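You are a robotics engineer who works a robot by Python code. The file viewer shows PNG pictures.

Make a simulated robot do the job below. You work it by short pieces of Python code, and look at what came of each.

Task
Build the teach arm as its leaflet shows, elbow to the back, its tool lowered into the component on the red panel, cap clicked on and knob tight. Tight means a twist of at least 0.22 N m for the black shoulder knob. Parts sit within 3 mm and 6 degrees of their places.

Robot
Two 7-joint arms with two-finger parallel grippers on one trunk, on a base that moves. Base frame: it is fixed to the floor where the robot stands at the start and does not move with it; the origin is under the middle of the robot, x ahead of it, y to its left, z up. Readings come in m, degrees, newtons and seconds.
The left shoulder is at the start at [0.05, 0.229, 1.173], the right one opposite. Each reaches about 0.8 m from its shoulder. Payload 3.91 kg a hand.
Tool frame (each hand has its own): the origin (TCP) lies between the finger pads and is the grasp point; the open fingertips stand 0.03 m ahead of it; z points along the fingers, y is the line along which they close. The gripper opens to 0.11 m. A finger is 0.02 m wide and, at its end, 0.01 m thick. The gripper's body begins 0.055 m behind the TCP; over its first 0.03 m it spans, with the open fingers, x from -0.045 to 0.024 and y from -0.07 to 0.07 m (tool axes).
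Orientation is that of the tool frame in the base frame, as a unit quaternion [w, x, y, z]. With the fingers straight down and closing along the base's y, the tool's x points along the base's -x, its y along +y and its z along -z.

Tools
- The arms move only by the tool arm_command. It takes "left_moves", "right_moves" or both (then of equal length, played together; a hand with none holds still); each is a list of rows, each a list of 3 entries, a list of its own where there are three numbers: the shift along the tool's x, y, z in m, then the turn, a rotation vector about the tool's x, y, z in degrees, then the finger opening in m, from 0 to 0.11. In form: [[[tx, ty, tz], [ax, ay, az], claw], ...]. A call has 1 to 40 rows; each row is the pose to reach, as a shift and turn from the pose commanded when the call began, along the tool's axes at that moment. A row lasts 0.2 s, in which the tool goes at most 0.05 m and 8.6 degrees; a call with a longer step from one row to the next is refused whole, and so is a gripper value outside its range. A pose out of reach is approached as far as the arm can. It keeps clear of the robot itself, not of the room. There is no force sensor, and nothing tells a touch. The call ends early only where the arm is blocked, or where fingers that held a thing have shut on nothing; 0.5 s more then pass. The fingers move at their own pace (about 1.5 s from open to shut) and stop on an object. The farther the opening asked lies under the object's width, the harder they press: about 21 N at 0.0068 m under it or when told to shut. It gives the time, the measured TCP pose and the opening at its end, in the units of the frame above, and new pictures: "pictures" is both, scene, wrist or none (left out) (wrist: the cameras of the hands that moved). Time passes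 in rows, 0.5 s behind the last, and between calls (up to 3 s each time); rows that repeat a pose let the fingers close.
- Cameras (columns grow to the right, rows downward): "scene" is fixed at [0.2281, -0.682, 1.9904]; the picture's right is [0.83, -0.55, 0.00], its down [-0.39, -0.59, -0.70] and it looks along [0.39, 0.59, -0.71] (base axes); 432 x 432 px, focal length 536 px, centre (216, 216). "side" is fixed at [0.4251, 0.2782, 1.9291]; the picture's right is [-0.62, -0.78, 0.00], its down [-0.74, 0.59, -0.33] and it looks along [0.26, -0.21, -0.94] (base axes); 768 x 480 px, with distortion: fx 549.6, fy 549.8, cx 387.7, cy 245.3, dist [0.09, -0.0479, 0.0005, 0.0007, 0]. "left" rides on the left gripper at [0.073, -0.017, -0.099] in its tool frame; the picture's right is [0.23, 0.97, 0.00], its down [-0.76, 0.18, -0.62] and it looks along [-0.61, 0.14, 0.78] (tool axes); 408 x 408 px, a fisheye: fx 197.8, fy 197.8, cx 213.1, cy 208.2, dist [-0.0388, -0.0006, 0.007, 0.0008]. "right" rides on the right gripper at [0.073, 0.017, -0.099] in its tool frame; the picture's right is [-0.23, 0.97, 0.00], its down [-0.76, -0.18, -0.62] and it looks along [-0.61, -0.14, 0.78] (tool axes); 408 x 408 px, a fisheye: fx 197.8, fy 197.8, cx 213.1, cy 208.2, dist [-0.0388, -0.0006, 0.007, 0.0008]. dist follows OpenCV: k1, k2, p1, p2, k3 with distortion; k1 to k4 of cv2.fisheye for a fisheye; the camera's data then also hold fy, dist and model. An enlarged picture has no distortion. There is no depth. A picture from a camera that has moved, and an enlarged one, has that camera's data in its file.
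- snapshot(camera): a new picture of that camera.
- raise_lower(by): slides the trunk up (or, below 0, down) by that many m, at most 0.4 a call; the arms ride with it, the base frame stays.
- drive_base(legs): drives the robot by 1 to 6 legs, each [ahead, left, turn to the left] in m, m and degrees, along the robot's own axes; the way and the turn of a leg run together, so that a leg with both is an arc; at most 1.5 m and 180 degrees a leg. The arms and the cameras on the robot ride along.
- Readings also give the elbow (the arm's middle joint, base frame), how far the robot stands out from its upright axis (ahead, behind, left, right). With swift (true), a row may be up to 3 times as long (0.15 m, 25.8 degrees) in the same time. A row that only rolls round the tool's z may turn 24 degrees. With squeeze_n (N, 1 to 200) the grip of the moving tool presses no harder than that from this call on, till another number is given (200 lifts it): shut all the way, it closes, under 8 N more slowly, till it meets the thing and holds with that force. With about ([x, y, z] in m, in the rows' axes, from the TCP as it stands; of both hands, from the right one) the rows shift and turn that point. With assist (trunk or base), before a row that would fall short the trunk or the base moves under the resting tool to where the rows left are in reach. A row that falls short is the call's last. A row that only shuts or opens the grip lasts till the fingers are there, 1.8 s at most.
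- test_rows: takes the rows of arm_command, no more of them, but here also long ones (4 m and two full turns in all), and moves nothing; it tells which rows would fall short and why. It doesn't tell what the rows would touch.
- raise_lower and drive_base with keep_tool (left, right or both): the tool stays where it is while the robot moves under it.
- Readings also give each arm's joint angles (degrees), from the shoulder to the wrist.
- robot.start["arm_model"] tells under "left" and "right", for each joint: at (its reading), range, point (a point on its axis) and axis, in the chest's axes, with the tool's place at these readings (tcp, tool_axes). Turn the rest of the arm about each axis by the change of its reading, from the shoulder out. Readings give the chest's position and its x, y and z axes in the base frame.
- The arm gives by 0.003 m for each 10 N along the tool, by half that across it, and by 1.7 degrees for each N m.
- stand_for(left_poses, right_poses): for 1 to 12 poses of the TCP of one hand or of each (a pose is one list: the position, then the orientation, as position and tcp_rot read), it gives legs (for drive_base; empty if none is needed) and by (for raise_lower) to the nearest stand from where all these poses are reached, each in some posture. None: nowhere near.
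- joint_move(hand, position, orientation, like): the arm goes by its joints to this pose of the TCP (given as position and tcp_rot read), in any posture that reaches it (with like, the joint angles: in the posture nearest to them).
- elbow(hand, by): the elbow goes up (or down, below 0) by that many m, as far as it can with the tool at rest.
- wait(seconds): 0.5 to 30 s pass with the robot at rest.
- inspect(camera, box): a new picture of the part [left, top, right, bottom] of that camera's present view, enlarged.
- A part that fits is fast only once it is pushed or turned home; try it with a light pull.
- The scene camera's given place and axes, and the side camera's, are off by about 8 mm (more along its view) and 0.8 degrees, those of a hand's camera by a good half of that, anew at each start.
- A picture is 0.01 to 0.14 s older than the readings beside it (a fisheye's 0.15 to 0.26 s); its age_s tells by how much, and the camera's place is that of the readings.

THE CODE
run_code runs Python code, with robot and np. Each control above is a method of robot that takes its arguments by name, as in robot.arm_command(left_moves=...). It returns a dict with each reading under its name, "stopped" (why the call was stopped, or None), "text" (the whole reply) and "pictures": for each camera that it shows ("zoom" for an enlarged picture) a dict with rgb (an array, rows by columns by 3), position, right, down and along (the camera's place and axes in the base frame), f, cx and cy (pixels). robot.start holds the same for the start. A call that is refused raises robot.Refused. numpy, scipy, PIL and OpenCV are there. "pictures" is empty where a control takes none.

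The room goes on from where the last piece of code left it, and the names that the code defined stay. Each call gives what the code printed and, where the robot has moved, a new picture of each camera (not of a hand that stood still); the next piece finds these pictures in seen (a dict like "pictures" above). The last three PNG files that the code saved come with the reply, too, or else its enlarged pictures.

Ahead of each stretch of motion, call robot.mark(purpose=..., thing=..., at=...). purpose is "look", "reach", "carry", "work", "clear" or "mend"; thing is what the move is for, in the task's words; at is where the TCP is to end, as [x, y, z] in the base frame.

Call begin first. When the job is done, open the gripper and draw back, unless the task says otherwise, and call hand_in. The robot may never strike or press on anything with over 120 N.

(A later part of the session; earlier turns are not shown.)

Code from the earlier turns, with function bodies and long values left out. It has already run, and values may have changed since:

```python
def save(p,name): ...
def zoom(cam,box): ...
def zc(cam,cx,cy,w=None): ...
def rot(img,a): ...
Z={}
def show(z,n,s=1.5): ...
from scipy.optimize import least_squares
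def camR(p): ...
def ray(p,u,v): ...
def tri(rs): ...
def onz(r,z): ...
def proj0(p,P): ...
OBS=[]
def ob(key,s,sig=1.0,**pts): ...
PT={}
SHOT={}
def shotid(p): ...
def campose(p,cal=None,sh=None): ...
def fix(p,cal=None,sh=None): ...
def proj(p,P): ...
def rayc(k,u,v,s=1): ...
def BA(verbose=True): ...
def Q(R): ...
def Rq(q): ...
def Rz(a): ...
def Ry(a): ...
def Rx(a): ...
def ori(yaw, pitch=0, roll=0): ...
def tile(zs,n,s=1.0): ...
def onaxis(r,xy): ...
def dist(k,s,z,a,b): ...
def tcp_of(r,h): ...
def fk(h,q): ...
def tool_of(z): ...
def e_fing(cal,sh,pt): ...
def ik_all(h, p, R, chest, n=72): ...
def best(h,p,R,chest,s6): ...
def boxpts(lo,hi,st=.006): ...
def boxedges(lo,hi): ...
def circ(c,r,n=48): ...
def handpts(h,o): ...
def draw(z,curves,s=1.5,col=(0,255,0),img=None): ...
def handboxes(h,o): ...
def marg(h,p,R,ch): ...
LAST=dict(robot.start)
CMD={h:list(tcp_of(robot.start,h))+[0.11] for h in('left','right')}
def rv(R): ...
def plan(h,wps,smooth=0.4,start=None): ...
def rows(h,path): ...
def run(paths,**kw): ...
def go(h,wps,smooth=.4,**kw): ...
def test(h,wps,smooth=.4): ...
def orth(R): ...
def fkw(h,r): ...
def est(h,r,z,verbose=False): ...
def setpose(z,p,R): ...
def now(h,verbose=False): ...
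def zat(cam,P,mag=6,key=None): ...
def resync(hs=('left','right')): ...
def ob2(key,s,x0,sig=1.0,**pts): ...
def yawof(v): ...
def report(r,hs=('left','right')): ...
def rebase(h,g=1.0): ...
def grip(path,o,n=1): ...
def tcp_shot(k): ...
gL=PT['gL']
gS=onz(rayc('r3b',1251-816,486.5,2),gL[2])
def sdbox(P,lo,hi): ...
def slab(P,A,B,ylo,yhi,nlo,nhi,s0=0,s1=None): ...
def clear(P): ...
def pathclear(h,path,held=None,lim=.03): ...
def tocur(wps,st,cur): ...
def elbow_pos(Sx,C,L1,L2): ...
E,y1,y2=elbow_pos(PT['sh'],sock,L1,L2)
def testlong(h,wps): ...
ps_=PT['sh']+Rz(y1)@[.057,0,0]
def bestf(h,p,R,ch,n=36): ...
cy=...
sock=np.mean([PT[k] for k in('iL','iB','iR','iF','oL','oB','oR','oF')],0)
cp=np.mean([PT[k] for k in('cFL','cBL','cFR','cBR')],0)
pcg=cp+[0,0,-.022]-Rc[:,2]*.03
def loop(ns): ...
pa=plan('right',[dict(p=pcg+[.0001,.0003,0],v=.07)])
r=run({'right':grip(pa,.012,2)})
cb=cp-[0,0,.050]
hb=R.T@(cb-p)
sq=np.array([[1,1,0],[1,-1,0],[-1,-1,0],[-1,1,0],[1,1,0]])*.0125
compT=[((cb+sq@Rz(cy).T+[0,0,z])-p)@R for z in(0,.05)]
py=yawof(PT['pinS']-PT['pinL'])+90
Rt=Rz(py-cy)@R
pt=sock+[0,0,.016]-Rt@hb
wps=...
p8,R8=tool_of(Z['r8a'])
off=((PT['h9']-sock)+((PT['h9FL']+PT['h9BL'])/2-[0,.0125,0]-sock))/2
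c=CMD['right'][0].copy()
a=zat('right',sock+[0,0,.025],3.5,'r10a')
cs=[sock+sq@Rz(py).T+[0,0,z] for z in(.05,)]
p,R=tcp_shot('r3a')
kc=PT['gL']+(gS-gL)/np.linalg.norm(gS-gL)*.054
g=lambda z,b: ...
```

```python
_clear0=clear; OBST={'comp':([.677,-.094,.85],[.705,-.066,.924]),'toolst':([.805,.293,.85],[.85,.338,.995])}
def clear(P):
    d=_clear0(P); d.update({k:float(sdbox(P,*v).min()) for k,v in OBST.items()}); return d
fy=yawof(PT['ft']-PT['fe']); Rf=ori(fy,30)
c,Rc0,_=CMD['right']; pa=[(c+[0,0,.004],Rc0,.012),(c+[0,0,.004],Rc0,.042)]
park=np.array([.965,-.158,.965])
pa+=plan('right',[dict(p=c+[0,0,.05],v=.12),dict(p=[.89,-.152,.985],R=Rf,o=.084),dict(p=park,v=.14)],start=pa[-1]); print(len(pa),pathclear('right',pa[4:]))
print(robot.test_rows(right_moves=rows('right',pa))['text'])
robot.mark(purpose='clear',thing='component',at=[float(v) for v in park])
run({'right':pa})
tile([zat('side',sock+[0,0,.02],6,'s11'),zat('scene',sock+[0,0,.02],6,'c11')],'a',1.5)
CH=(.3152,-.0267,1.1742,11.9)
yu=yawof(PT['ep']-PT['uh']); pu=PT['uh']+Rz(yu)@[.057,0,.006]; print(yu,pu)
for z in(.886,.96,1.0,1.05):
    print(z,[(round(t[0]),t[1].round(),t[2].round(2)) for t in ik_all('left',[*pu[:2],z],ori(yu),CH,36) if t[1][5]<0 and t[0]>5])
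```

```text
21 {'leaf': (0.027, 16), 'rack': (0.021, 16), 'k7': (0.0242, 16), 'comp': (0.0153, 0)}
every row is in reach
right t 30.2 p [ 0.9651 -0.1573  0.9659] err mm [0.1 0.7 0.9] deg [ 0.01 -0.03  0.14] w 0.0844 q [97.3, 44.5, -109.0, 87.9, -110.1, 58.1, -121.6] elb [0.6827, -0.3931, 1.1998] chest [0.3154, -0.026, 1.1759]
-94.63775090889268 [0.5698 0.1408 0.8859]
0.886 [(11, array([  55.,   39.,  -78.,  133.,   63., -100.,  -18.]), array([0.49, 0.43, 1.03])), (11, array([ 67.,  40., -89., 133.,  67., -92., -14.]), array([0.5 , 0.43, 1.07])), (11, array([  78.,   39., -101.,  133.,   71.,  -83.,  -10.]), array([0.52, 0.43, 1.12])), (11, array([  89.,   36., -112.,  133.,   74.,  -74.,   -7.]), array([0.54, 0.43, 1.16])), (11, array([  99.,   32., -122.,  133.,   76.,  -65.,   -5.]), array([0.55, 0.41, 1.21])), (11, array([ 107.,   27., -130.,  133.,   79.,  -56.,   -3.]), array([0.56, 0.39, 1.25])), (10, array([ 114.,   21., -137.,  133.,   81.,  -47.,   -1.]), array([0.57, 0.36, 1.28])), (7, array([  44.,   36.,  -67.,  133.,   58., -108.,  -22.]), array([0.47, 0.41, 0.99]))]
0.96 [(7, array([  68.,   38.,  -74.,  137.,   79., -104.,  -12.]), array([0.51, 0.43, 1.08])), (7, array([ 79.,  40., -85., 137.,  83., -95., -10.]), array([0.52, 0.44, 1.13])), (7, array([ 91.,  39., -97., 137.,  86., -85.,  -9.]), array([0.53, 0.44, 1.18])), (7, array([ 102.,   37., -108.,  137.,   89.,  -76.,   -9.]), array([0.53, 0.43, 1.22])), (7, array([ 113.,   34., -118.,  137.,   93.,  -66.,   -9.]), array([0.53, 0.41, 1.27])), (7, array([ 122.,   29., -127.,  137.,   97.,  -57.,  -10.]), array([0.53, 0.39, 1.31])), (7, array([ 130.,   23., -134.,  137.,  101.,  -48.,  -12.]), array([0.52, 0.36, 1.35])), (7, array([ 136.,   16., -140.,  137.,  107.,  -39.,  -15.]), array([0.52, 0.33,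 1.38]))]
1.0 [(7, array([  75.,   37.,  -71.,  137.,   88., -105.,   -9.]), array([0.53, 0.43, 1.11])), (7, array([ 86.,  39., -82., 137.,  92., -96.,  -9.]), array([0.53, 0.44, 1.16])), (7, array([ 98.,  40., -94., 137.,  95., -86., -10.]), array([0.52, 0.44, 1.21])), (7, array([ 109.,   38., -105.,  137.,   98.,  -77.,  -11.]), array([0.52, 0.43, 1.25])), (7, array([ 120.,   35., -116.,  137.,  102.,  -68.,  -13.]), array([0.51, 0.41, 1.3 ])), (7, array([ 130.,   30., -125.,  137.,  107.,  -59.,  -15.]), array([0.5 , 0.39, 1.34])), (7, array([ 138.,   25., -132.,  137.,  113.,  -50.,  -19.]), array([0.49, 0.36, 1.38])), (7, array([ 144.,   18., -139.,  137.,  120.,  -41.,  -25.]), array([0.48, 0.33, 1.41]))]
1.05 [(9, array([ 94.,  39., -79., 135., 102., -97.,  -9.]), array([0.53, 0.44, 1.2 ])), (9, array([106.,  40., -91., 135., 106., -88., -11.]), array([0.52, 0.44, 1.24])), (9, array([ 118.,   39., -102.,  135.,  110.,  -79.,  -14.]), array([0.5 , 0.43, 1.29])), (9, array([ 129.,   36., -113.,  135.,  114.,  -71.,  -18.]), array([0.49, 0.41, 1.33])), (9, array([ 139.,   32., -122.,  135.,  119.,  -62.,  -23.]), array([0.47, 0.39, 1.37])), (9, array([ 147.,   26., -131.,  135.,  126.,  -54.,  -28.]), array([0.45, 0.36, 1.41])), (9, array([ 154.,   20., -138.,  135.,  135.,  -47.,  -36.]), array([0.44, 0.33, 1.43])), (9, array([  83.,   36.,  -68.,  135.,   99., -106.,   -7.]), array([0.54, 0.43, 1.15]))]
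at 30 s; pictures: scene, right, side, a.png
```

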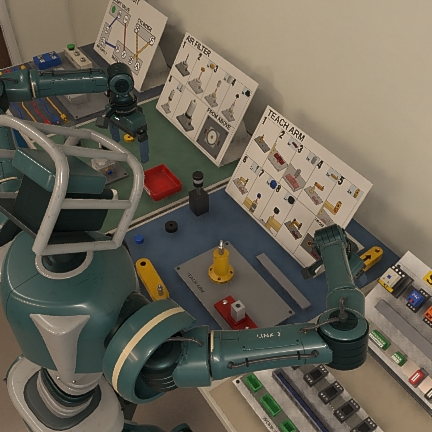

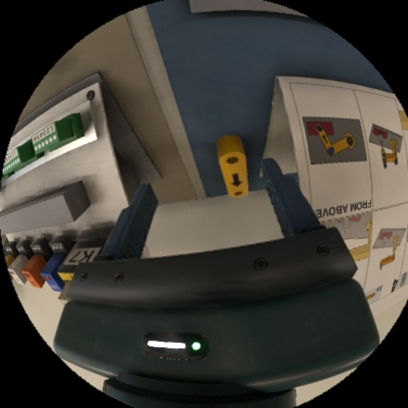

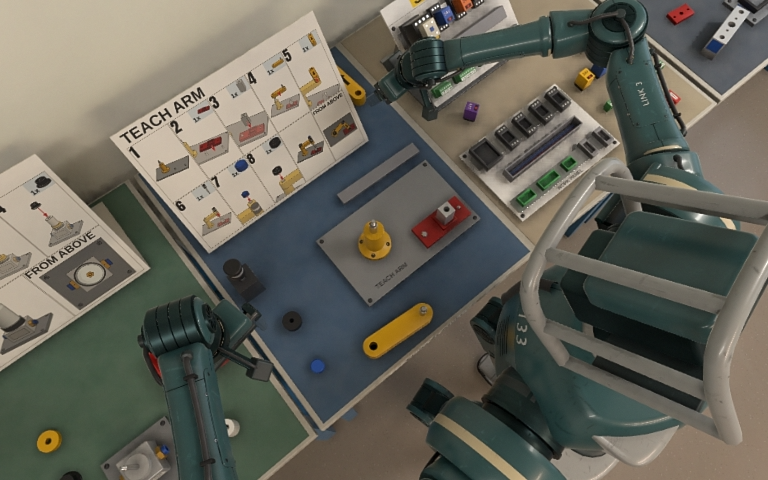

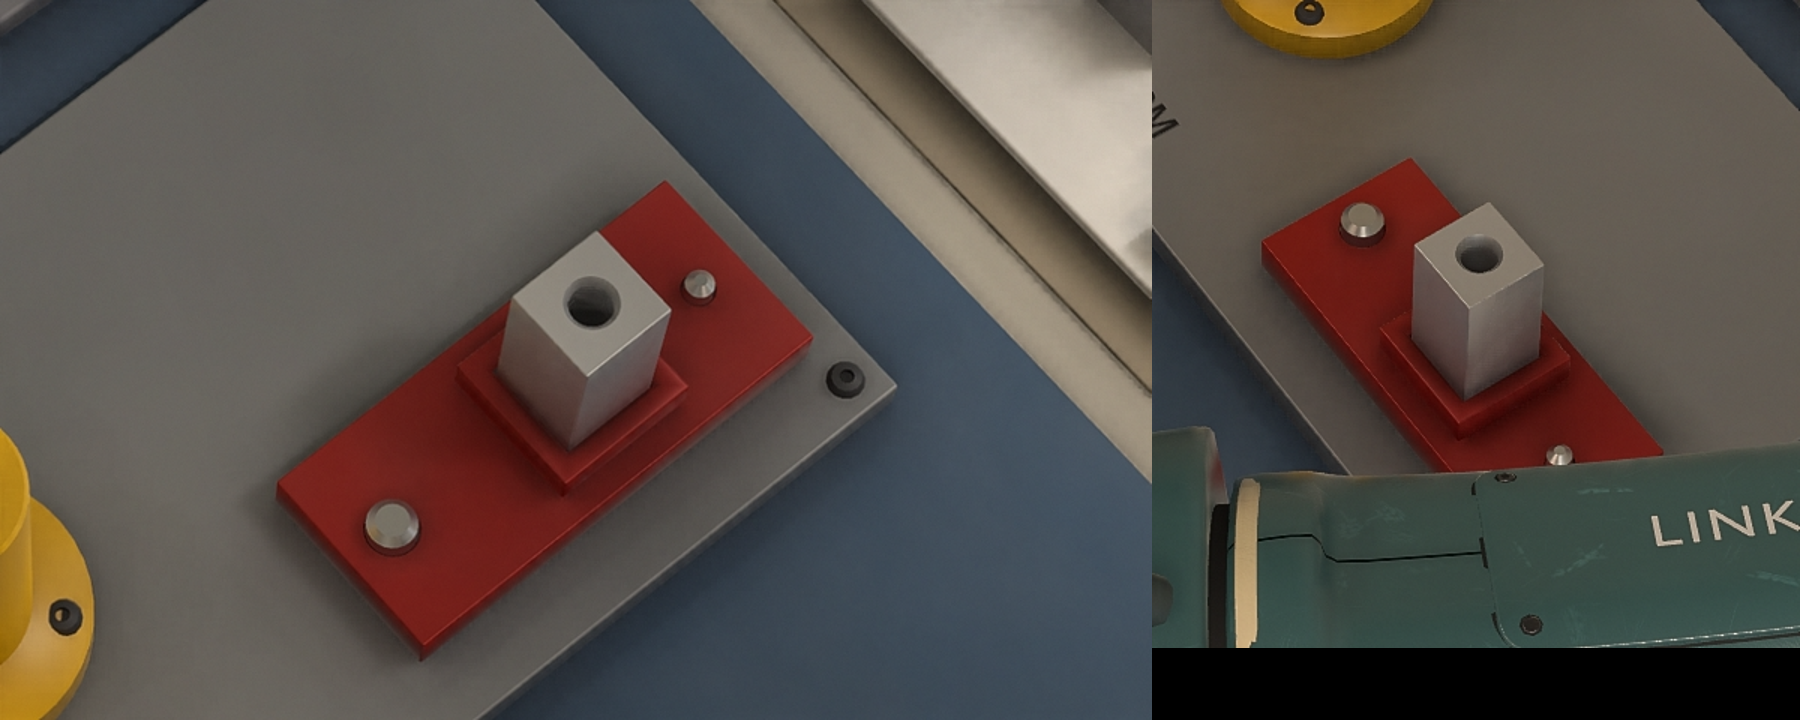

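```python
ob('s11',1.5,C=(591.5,302.5)); ob2('c11',1.5,1152,C=(1478.5,253)); BA(False); print(PT['C'])
q0=np.array(LAST['left_joint angles'])
for z in(1.0,1.04):
    t=min([t for t in ik_all('left',[pu[0]+.008,pu[1],z],ori(yu),CH,72) if t[1][5]<0 and t[0]>3],key=lambda t:abs(t[1][0]-100)); print(t)
    path=[]
    for s in np.linspace(0,1,11):
        p,R,pts,_=fk('left',q0+(t[1]-q0)*s); p=np.array(CH[:3])+Rz(CH[3])@p; R=Rz(CH[3])@R; path.append((p,R,.11)); print(p,R[:,2].round(2),(np.array(CH[:3])+Rz(CH[3])@pts[3]).round(2))
    print(pathclear('left',path,lim=.12))
testlong('left',[dict(p=pu+[0,0,.06],R=ori(yu)),dict(p=pu),dict(p=pu+[0,0,.05]),dict(p=[*ps_[:2],1.04],R=ori(y1)),dict(p=[*ps_[:2],.98])])
```

```text
[ 0.6907 -0.0801  0.9235]
(np.float64(8.8450903649981), array([ 97.6526,  39.2918, -93.851 , 135.1549,  94.8931, -86.5212,
       -11.0224]), array([0.5247, 0.4363, 1.2065]))
[0.6619 0.3863 1.1322] [ 0. -0. -1.] [0.37 0.47 1.33]
[0.6229 0.4317 1.1212] [ 0.03 -0.03 -1.  ] [0.32 0.49 1.31]
[0.5929 0.4495 1.0948] [ 0.06 -0.11 -0.99] [0.28 0.5  1.28]
[0.579  0.4402 1.0613] [ 0.08 -0.21 -0.97] [0.27 0.51 1.23]
[0.5812 0.4075 1.0309] [ 0.08 -0.31 -0.95] [0.27 0.51 1.18]
[0.5932 0.3572 1.0108] [ 0.07 -0.39 -0.92] [0.29 0.52 1.14]
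[0.6055 0.2973 1.003 ] [ 0.03 -0.44 -0.9 ] [0.34 0.51 1.12]
[0.6103 0.237  1.0036] [-0.02 -0.42 -0.91] [0.39 0.5  1.11]
[0.6048 0.1856 1.0062] [-0.05 -0.34 -0.94] [0.44 0.49 1.12]
[0.5917 0.1515 1.0052] [-0.05 -0.2  -0.98] [0.49 0.47 1.16]
[0.5779 0.1409 0.9999] [ 0.  0. -1.] [0.52 0.44 1.21]
{'table': (0.0992, 6), 'col': (0.0827, 10)}
(np.float64(9.946476136426384), array([ 98.3775,  39.2821, -85.399 , 134.0535, 101.5583, -92.5621,
       -11.2455]), array([0.5239, 0.4361, 1.2126]))
[0.6619 0.3863 1.1322] [ 0. -0. -1.] [0.37 0.47 1.33]
[0.6229 0.4286 1.1261] [ 0.03 -0.04 -1.  ] [0.32 0.49 1.31]
[0.5931 0.4447 1.105 ] [ 0.06 -0.13 -0.99] [0.28 0.5  1.28]
[0.5792 0.4355 1.077 ] [ 0.09 -0.23 -0.97] [0.26 0.51 1.23]
[0.5808 0.4046 1.0516] [ 0.09 -0.33 -0.94] [0.27 0.51 1.18]
[0.5919 0.3574 1.036 ] [ 0.07 -0.42 -0.91] [0.29 0.52 1.15]
[0.6037 0.3007 1.0317] [ 0.03 -0.46 -0.89] [0.34 0.51 1.12]
[0.6086 0.2428 1.0354] [-0.02 -0.44 -0.9 ] [0.39 0.5  1.11]
[0.6038 0.1921 1.0409] [-0.06 -0.36 -0.93] [0.44 0.49 1.13]
[0.5915 0.1563 1.0428] [-0.05 -0.21 -0.98] [0.49 0.47 1.16]
[0.5779 0.1409 1.04  ] [ 0. -0. -1.] [0.52 0.44 1.21]
{'col': (0.0899, 10)}
left hand would fall short: row 1, 2, 3, 4, 5 (row 1: joint 1, 2 at its end (1 is at the shoulder); short by 0.005 m and 1.0 degrees; another posture of the arm reaches the last pose; with assist the robot looks for a place from which the rows are in reach)
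at 30 s; pictures: scene, side
```

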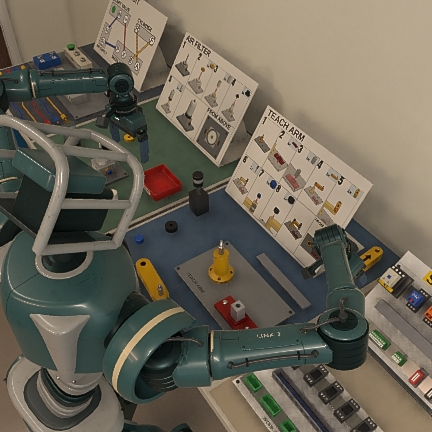

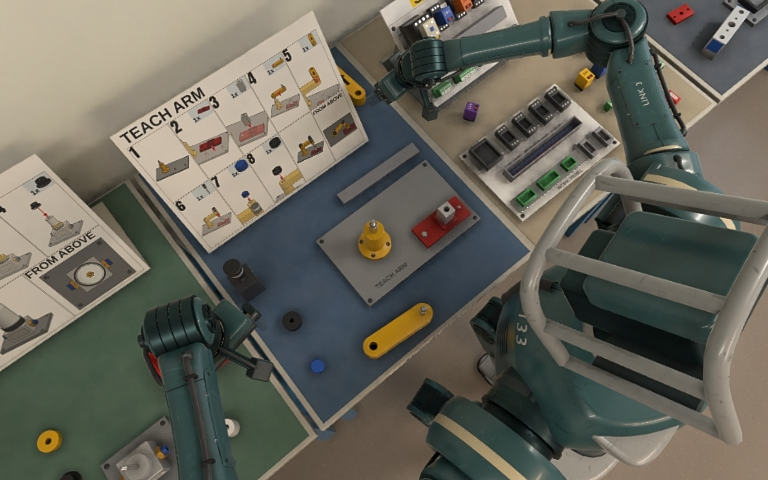

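```python
robot.mark(purpose='reach',thing='upper arm',at=[float(v) for v in pu])
r=robot.joint_move(hand='left',position=[float(pu[0]+.008),float(pu[1]),1.005],orientation=Q(ori(yu)),like=[98,39,-93,135,96,-87,-11])
print(r['text']); LAST.update(r); resync(['left'])
a=zat('left',(PT['uh']+PT['ep'])/2,3,'l2a'); b=zat('left',PT['sh']-[.03,0.02,.08],3,'l2b')
tile([draw(a,[circ(PT['uh'],.00815),circ(PT['ep'],.003)],2),draw(b,[circ(PT[n],.003) for n in('sh','pinL','f2','f3','C')],2)],'a')
```

```text
clock: 34.9
left_position: [0.5778, 0.1397, 1.0052]
left_tcp_rot: [-0.001, 0.737, 0.676, 0.002]
left_gripper_width: 0.1098
left_joint angles: [95.7, 38.9, -90.6, 135.1, 95.0, -89.1, -10.6]
left_elbow: [0.5269, 0.4371, 1.2]
right_position: [0.9648, -0.157, 0.9657]
right_tcp_rot: [0.259, -0.048, 0.965, 0.013]
right_gripper_width: 0.0844
right_joint angles: [97.7, 44.5, -109.5, 88.0, -109.9, 58.0, -121.5]
right_elbow: [0.6827, -0.3931, 1.1998]
trunk travel left (down, up): [-0.393, 0.11]
robot x, y, heading: [0.3157, -0.0277, 11.5]
stands out: [0.637, 0.295, 0.466, 0.503]
chest position: [0.315, -0.0253, 1.174]
chest axes: [[0.9785, 0.2064, 0.0001], [-0.2064, 0.9785, 0.0], [-0.0001, 0.0, 1.0]]
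left [0.5779 0.1402 1.0051] [array([-0.1, -0.5,  0.1]), array([ 0.2,  0.1, -0.5]), array([-0.1,  0.4,  0.3])] [array([ 0.07,  0.05, -0.09]), array([-0.06,  0.04,  0.05]), array([-0.01, -0.09,  0.04])]
at 35 s; pictures: scene, left, side, a.png
```

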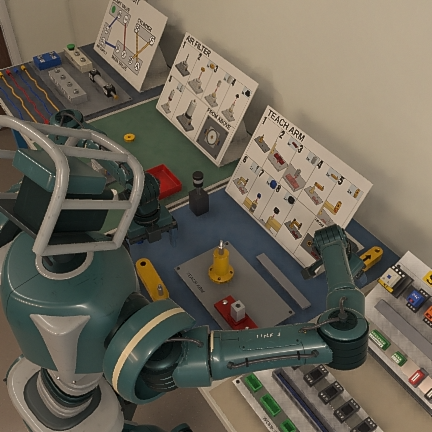

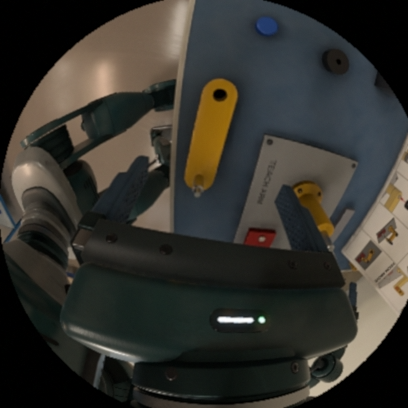

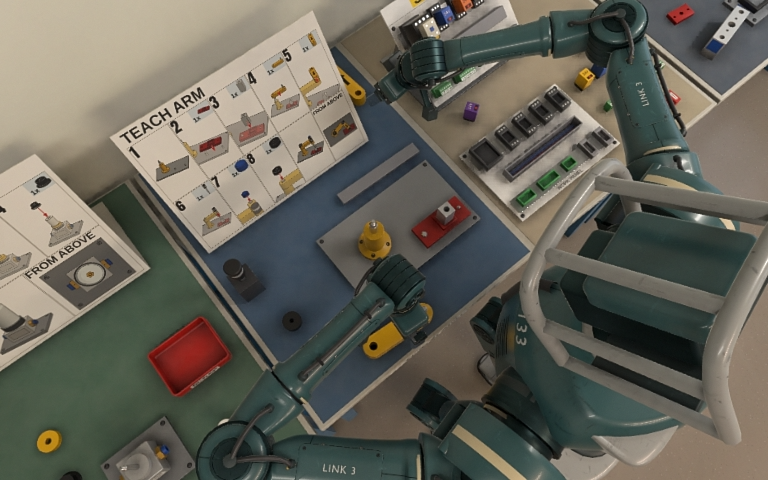

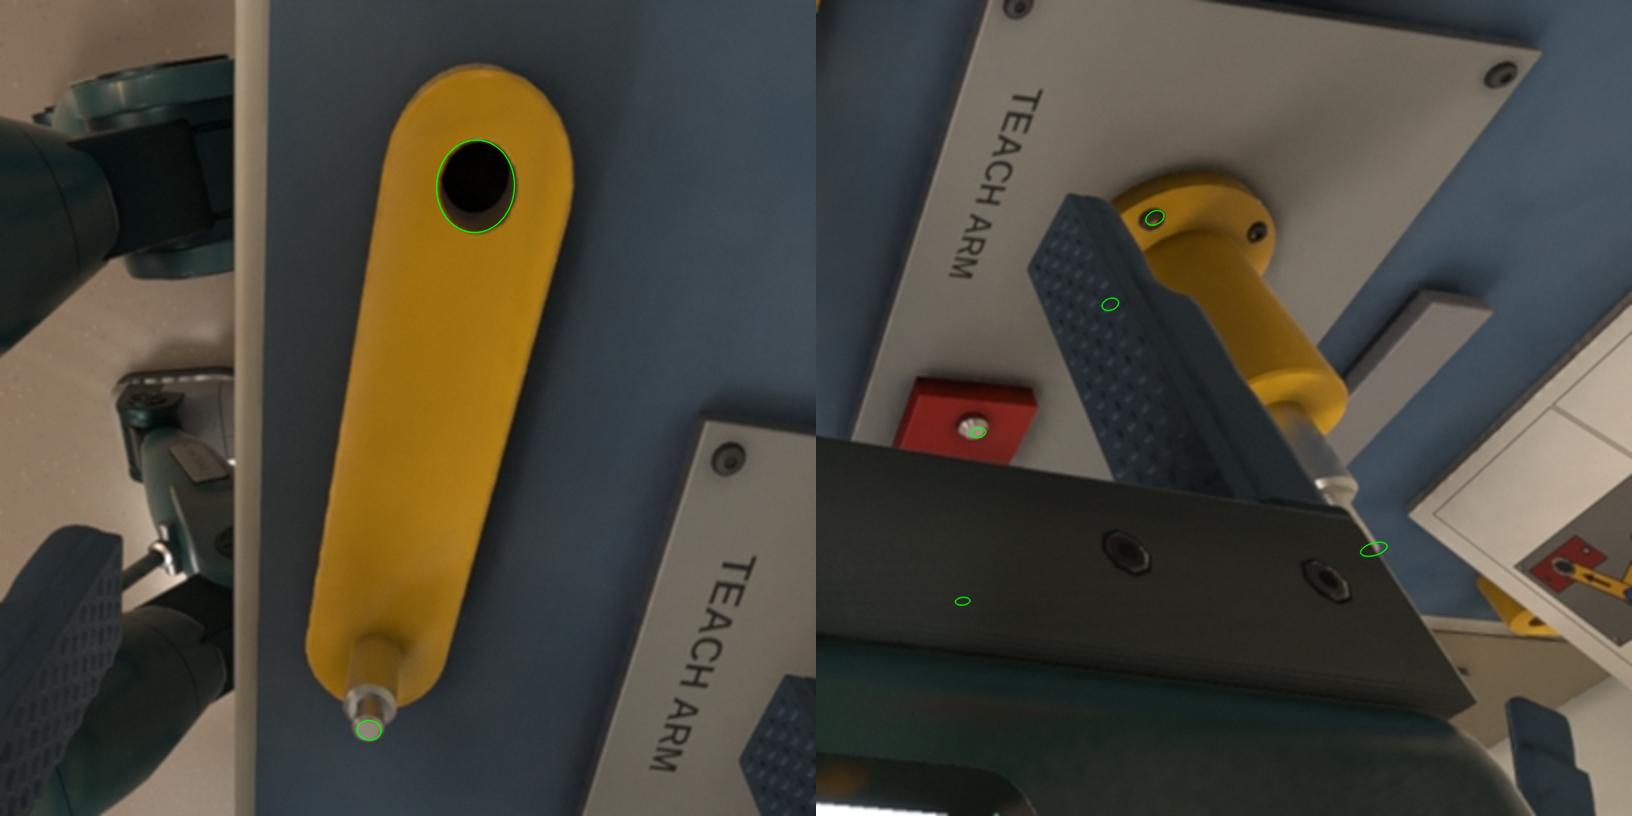

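```python
ob('l2a',2,uh=(477.5,188),ep=(368.5,730.5),scFL=(729.5,459.5),plFL=(704,421))
ob2('l2b',2,816,f2=(1153,219),f1=(1258,233),scBL=(1501.5,76),plBL=(1542,51),pinL=(975,431))
ps=BA()
yu=yawof(PT['ep']-PT['uh']); pu=PT['uh']+Rz(yu)@[.058,0,.005]; print(yu,pu,PT['uh'],PT['ep'],PT['sh'])
L1=np.linalg.norm((PT['uh']-PT['ep'])[:2]); L2=np.linalg.norm(PT['ft']-PT['fe']); E,y1,y2=elbow_pos(PT['sh'],PT['C'],L1,L2); print(L1,L2,E,y1,y2)
ps_=PT['sh']+Rz(y1)@[.058,0,0]
testlong('left',[dict(p=pu+[0,0,.05],R=ori(yu)),dict(p=pu),dict(p=pu+[0,0,.05]),dict(p=[.65,.1,1.045]),dict(p=[*ps_[:2],1.04],R=ori(y1)),dict(p=[*ps_[:2],.98])])
print('col top',onaxis(rayc('c_col',436,365,2),PT['sh']),'axle top',onaxis(rayc('c_col',437,276,2),PT['sh']))
```

```text
cost 79.75233321570022 663 outl [('l1b', 'sh', array([-2.2,  1.9])), ('r1c', 'ep', array([2.3, 1.9]))]
scene [ 2.1 -5.4 -8.6] [ 0.01 -0.04  0.07] +- [2.1 2.5 1.3] [0.1  0.09 0.07]
side [-0.3  2.8 -5. ] [ 0.07 -0.13  0.07] +- [2.6 1.9 1.1] [0.1  0.13 0.06]
left [-2.4 -0.2 -7.6] [-0.27 -0.13 -0.04] +- [0.4 0.5 0.6] [0.12 0.07 0.08]
right [ 4.6 -2.7  1.3] [-0.16  0.26 -0.11] +- [0.4 0.4 0.5] [0.09 0.08 0.08]
-94.68823052018084 [0.5699 0.1399 0.8848] [0.5746 0.1977 0.8798] [0.5652 0.0833 0.9178] [0.7394 0.0658 0.9914]
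0.11472437831900689 0.09477772052115771 [ 0.7776 -0.0424  0.9914] -70.53080779185477 -156.54742239236305
every row is in reach
col top [0.7394 0.0658 0.946 ] axle top [0.7395 0.0657 0.9749]
at 35 s; pictures: scene, side
```

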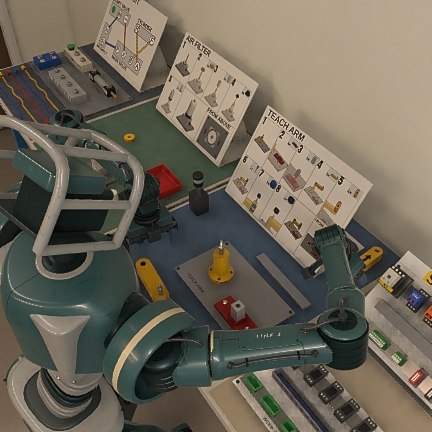

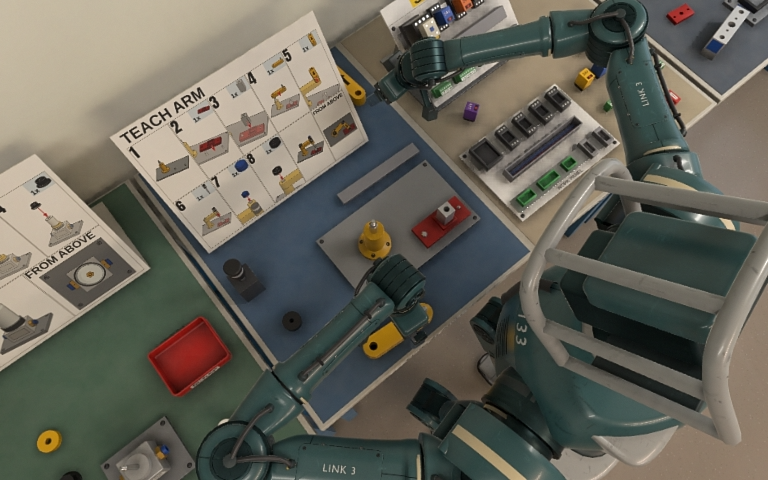

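```python
robot.mark(purpose='reach',thing='upper arm',at=[float(v) for v in pu])
go('left',[dict(p=pu+[0,0,.033],R=ori(yu),o=.06,v=.12)])
a=zat('left',PT['uh'],3.5,'l3a'); b=zat('left',PT['ep']+[0,.02,-.02],3.5,'l3b')
tile([draw(a,[circ(PT['uh'],.00815)],2),draw(b,[circ(PT['ep'],.003)],2)],'a')
tile([draw(zat('side',PT['uh'],6),[circ(PT['uh'],.00815)],1),draw(zat('scene',pu,6),[circ(PT['uh'],.00815),circ(PT['ep'],.003)],1)],'b')
```

```text
left t 36.6 p [0.57   0.1397 0.9169] err mm [ 0.2 -0.2 -0.9] deg [-0.18  0.45 -0.04] w 0.0596 q [85.9, 38.4, -101.4, 134.8, 78.3, -82.3, -9.1] elb [0.5315, 0.4335, 1.151] chest [0.316, -0.026, 1.1734]
at 37 s; pictures: scene, left, side, a.png, b.png
```

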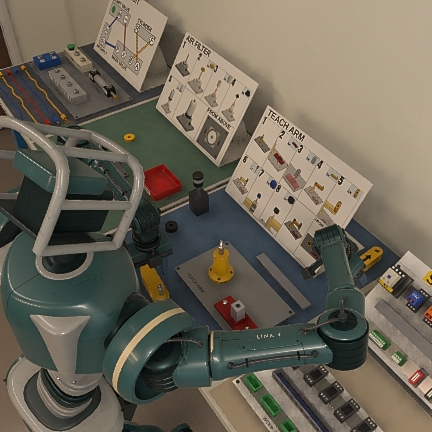

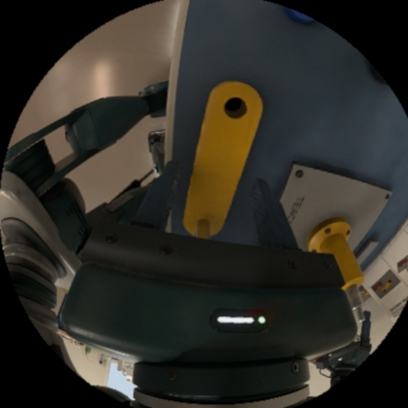

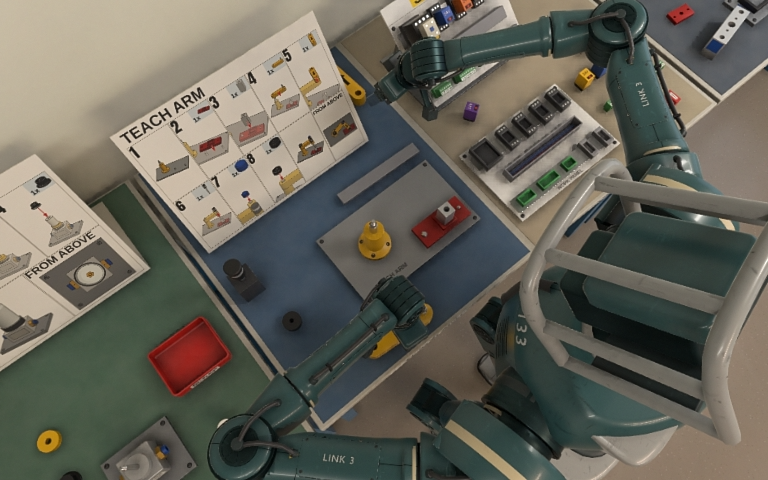

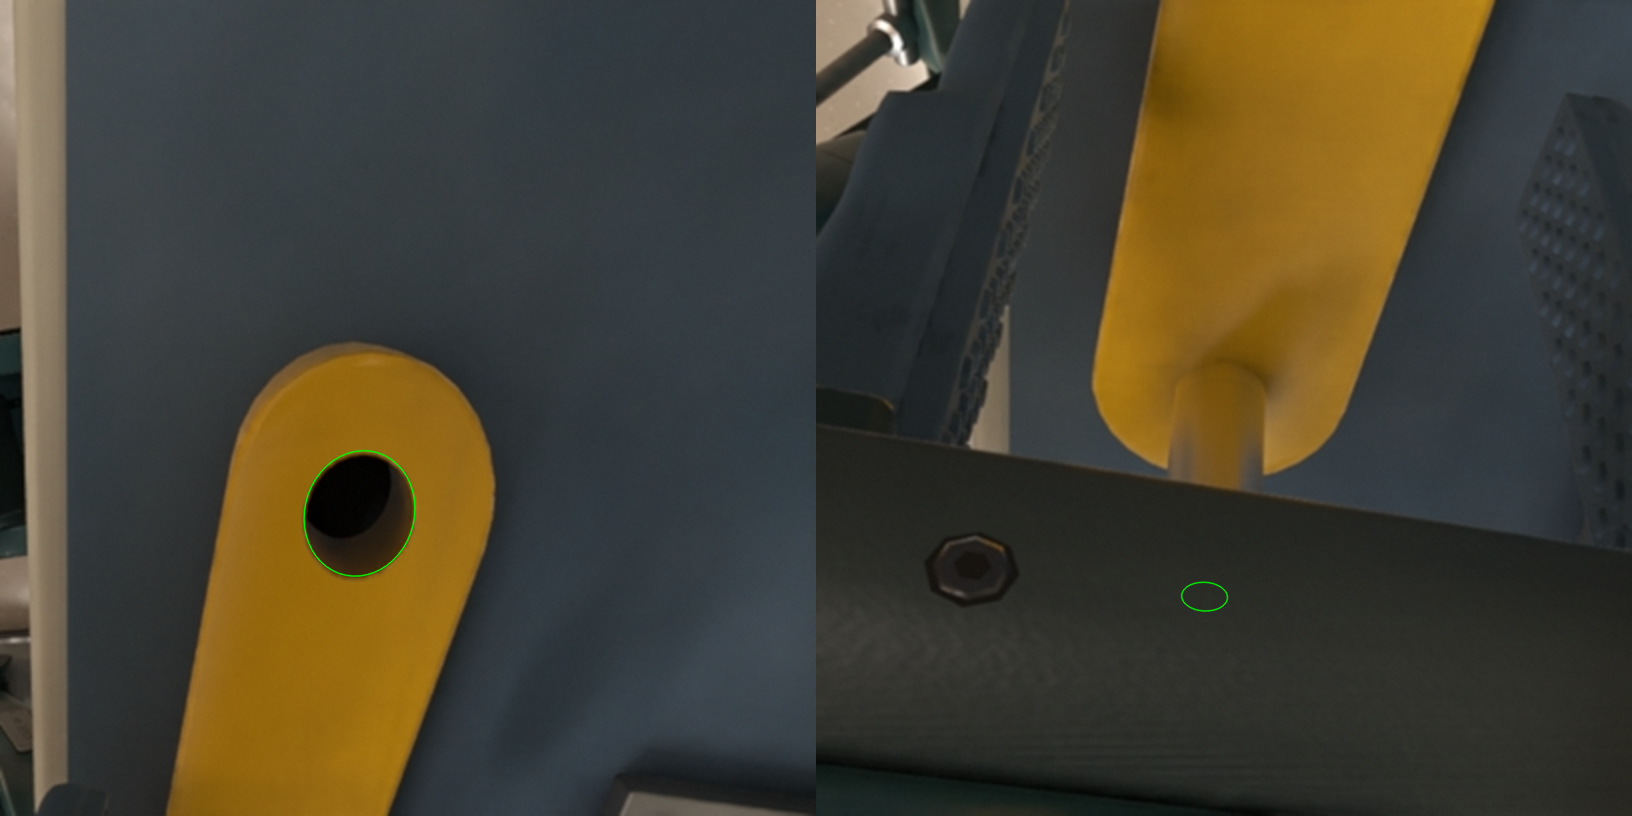

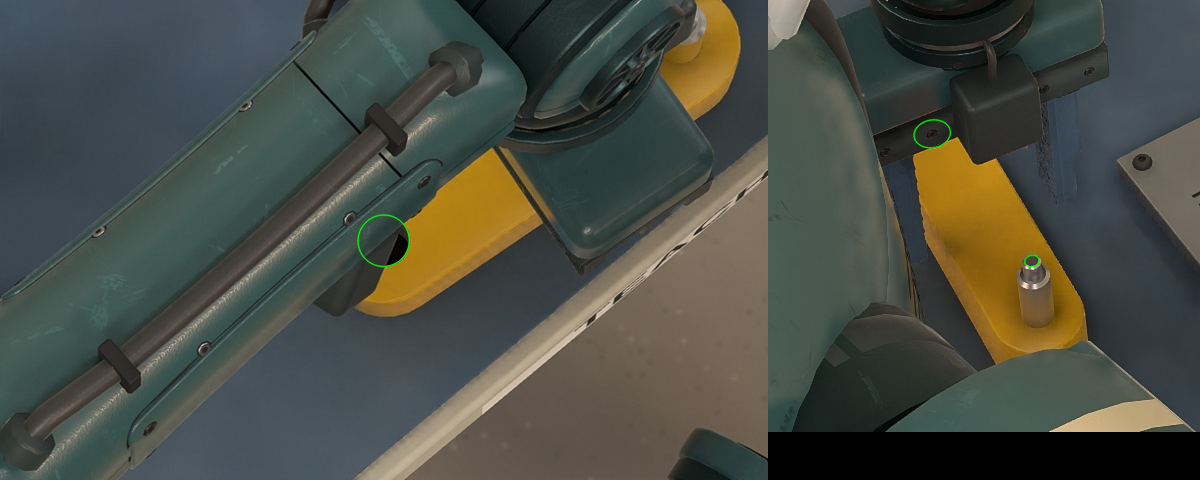

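```python
ob('l3a',2,uh=(359.5,516))
rebase('left',.8)
r=run({'left':grip(plan('left',[dict(p=pu,R=ori(yu),v=.07)]),.025,2)})
assert .033<r['left_gripper_width']<.041
zat('left',PT['uh'],3.5,'l4a')
p,R=now('left'); CMD['left'][:2]=[p,R]; RgU=R.copy()
hU=R.T@(PT['uh']-p); hE=R.T@(PT['ep']-p); upT=R.T@np.array([0,0,1.])
heldU=(PT['uh']+boxpts([-.019,-.019,-.03],[.134,.019,0])@Rz(yu).T-p)@R
Rt=Rz(y1-yu)@R; pt=PT['sh']+[0,0,.034]-Rt@hU
wps=[dict(p=p+[.003,0,.04],v=.14),dict(p=[.65,.075,1.043],v=.2,R=Rz((y1-yu)*.6)@R),dict(p=pt+[0,0,.014],R=Rt,v=.16),dict(p=pt,v=.04)]
print(pathclear('left',plan('left',wps)[2:],heldU))
robot.mark(purpose='carry',thing='upper arm',at=[float(v) for v in pt-[0,0,.0494]])
go('left',wps)
p,R=now('left'); a=zat('left',p+R@hU-[0,0,.015],3.5,'l5a')
p4,R4=tool_of(Z['l4a'])
tile([draw(Z['l4a'],[circ(PT['uh'],.00815)],2),draw(a,[circ(p+R@hU,.00815),circ(PT['sh'],.003)],2)],'a')
cs=[circ(p+R@hU,.00815),circ(p+R@hE,.003)]
tile([draw(zat('side',p-[0,0,.02],6,'s12'),cs),draw(zat('scene',p-[0,0,.02],6,'c12'),cs)],'b')
```

```text
left t 38.9 p [0.5702 0.1395 0.8851] err mm [ 0.3 -0.4  0.2] deg [-0.05 -0.31  0.26] w 0.0401 q [82.0, 37.8, -104.8, 133.3, 71.4, -80.3, -8.4] elb [0.5266, 0.4335, 1.1314] chest [0.316, -0.026, 1.1734]
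{'col': (0.0034, 11)}
left t 42.0 p [0.7594 0.0112 1.031 ] err mm [0.2 0.4 0.3] deg [0.03 0.25 0.06] w 0.0401 q [96.9, 4.3, -90.0, 81.8, 96.6, -91.6, -4.5] elb [0.6197, 0.2773, 1.2098] chest [0.3161, -0.026, 1.1731]
at 42 s; pictures: scene, left, side, a.png, b.png
```

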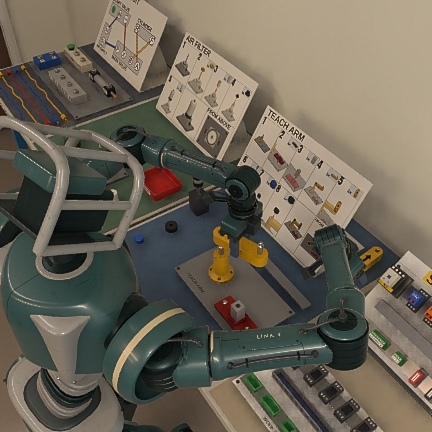

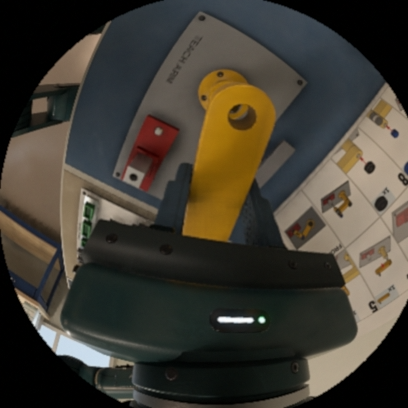

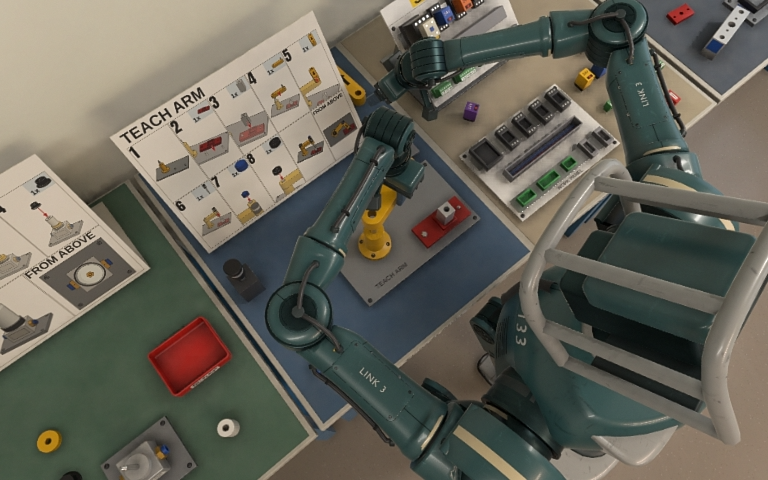

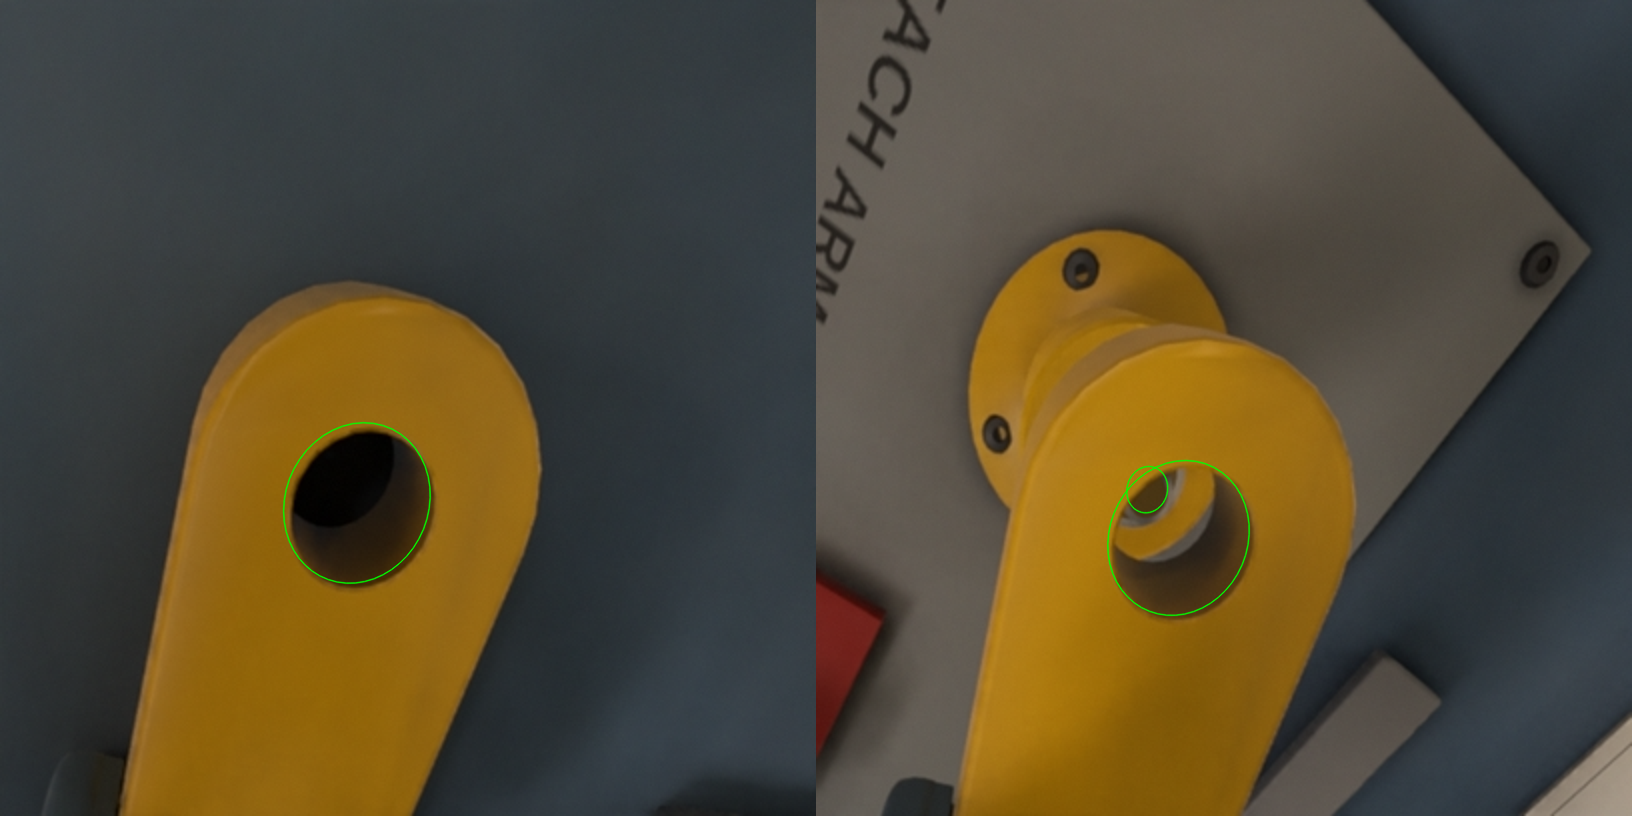

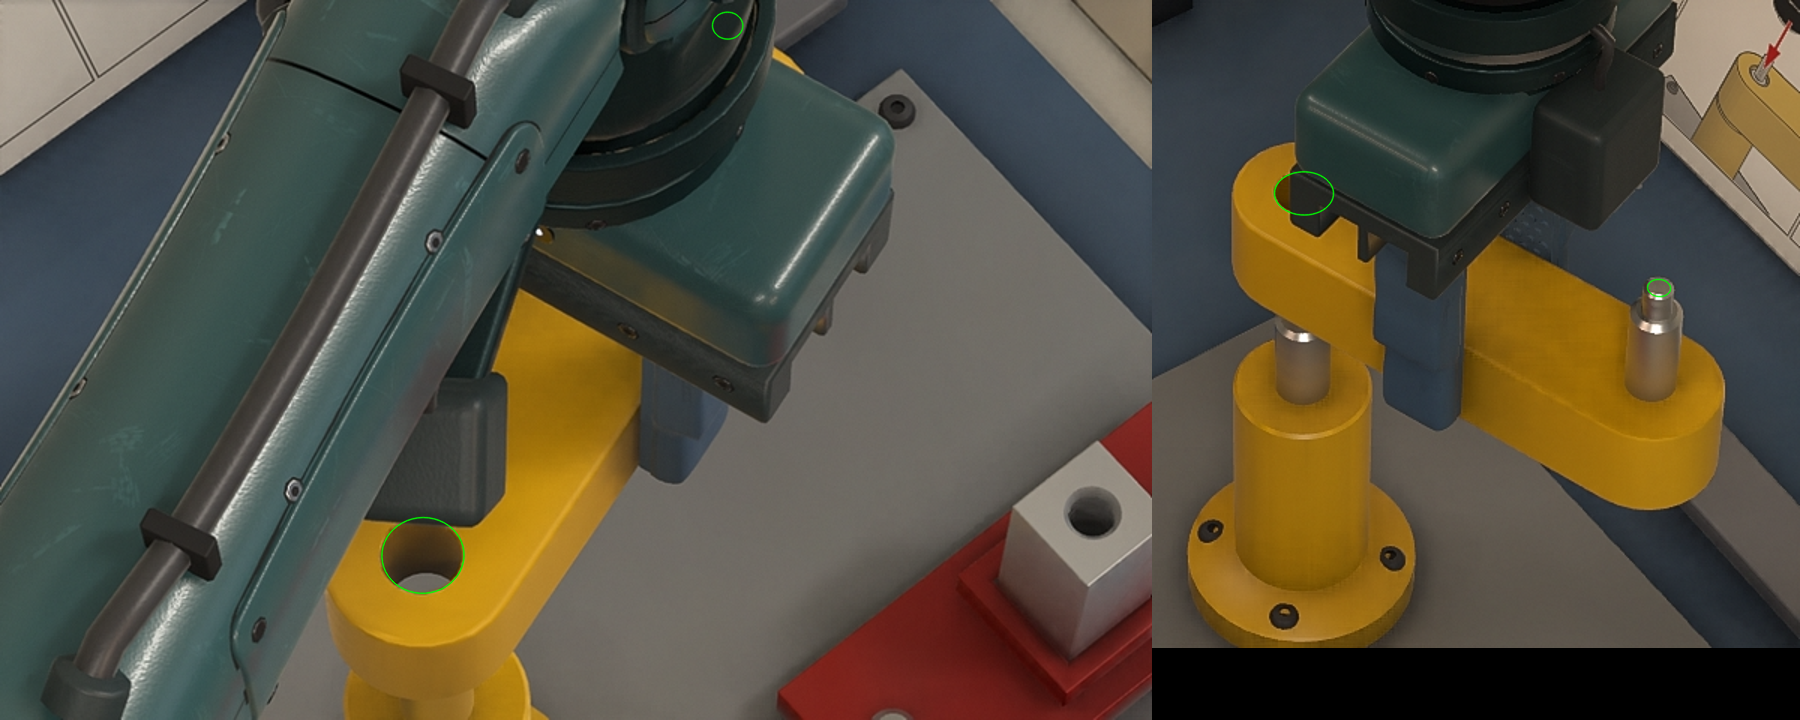

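```python
from scipy.ndimage import map_coordinates, gaussian_filter
def edgefit(z,curve,search=6,mask=None,fitscale=False):
    # 2D shift (px) that lays a projected closed curve on the picture's edges
    im=gaussian_filter(z['rgb'].astype(float),(.7,.7,0)); uv=proj(z,curve); t=np.gradient(uv,axis=0); n=np.c_[t[:,1],-t[:,0]]; n/=np.linalg.norm(n,axis=1)[:,None]
    if mask is not None: uv,n=uv[mask],n[mask]
    sh=np.zeros(3)
    for it in range(4):
        s=np.arange(-search,search+.01,.25)/(1 if it<2 else 2)
        P=uv[:,None]+sh[:2]+n[:,None]*(s[None,:,None]+sh[2])-.5
        pr=np.stack([map_coordinates(im[...,c],[P[...,1],P[...,0]],order=1,mode='nearest') for c in range(3)],-1)
        g=gaussian_filter(np.linalg.norm(np.gradient(pr,axis=1),axis=2),(0,2)); d=s[g.argmax(1)]
        A=np.c_[n,np.ones(len(n))*(1 if fitscale else 1e-9)]
        x=least_squares(lambda x:A@x-d,np.zeros(3),loss='cauchy',f_scale=.7).x
        if not fitscale: x[2]=0
        sh+=x
    return sh,float(np.median(np.abs(A@x-d)))
def obcirc(key,name,c,r,search=6,fitscale=True,mask=None,sig=1.):
    sh,e=edgefit(Z[key],circ(c,r,73),search,mask,fitscale); u,v=proj(Z[key],c)[0]+sh[:2]; ob(key,1,sig,**{name:(u,v)}); print(key,name,sh.round(2),round(e,2)); return u,v
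p,R=now('left')
obcirc('l5a','uh5',p+R@hU,.00815); obcirc('s12','uh5',p+R@hU,.00815)
ob2('l5a',2,816,f2=(1081,270),f3=(998,434.5),scBL=(1542,264.5),plBL=(1592,252),sh=(1147,490))
ps=BA(False); print('hole-sh',(PT['uh5']-PT['sh'])*1e3,'shot',SHOT[shotid(Z['l5a'])]*1e3)
upT2=upT.copy(); upT2[1]=0; upT2/=np.linalg.norm(upT2); print('up',np.degrees(R@upT),np.degrees(R@upT2))
cs=[circ(PT['uh5'],.00815),circ(PT['uh5']-R@upT2*.03,.00815),circ(PT['sh'],.003),circ(PT['sh']-[0,0,.0185],.00785)]
z=zat('left',PT['sh']+[0,0,.01],6); tile([draw(z,[],2),draw(z,cs,2)],'a')
```

```text
l5a uh5 [2.05 2.65 0.22] 0.38
s12 uh5 [-0.93  0.35  0.04] 0.24
hole-sh [ 1.9301 -0.3351 29.8973] shot [-0.0067 -0.0421 -0.0108 -0.0851 -0.0363 -0.0742]
up [ 0.2541 -0.0254 57.2952] [-0.0425 -0.1321 57.2956]
at 42 s; pictures: a.png
```

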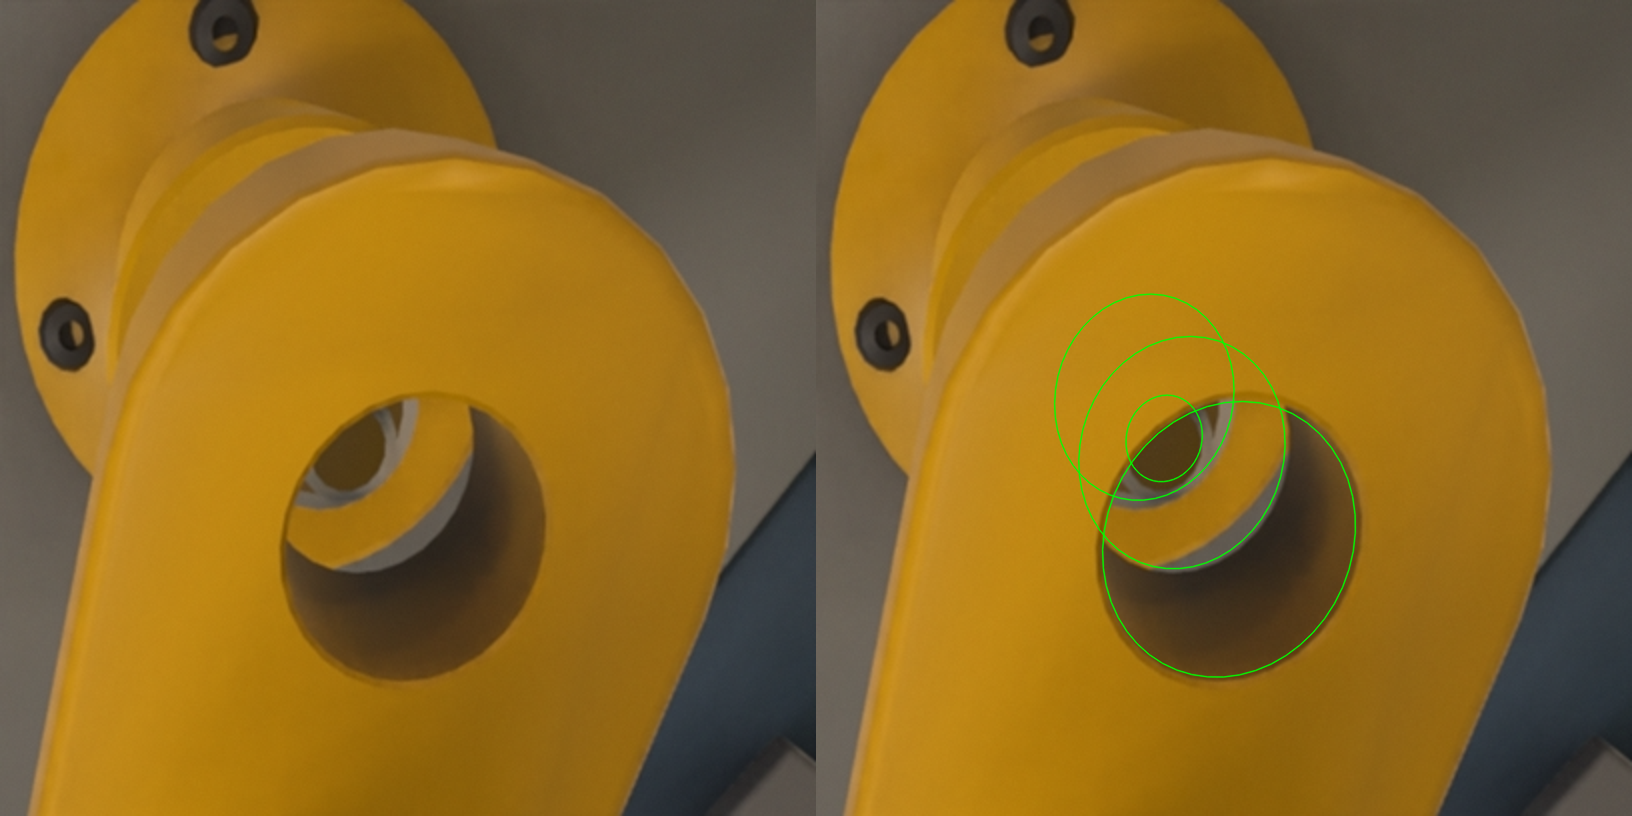

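```python
def obsray(k,n):
    o=[o for o in OBS if o[0]==k and o[1]==n][0]; return rayc(k,o[2],o[3])
p,R=tcp_shot('l5a'); zz=(p+R@hU)[2]
o1=onz(obsray('l5a','uh5'),zz)-PT['sh']; o2=onz(obsray('s12','uh5'),zz)-PT['sh']; print(o1*1e3,o2*1e3)
print('ep scene',(onz(rayc('c12',1658.5-1152,287,1.5),(p+R@hE)[2])-(p+R@hE))*1e3)
print((onz(obsray('l5a','sh'),PT['sh'][2])-PT['sh'])*1e3)
OBS[:]=[o for o in OBS if o[1]!='uh5']
```

```text
[ 0.899   0.1327 34.3683] [ 0.3027  0.6784 34.3683]
ep scene [0.1014 0.4303 0.    ]
[-0.0353 -0.0495  0.    ]
at 42 s; pictures: none, as the robot has not moved
```

```python
c=CMD['left'][0]+[-.0007,-.0003,0]
go('left',[dict(p=c+[0,0,-.018],v=.04),dict(p=c+[0,0,-.029],v=.018)])
p,R=now('left'); a=zat('left',p+R@hU-[0,0,.015],3.5,'l6a')
cs=[circ(p+R@hU,.00815),circ(p+R@hE,.003)]
tile([draw(a,cs+[circ(PT['sh'],.003)],2),draw(zat('scene',p-[0,0,.02],6),cs,2)],'a')
```

```text
left t 43.7 p [0.7589 0.0108 1.002 ] err mm [0.4 0.2 0.4] deg [-0.07  0.1  -0.02] w 0.0401 q [94.2, 4.6, -91.6, 82.9, 94.1, -89.2, -4.0] elb [0.6198, 0.2778, 1.1948] chest [0.3161, -0.0263, 1.1731]
at 44 s; pictures: scene, left, side, a.png
```

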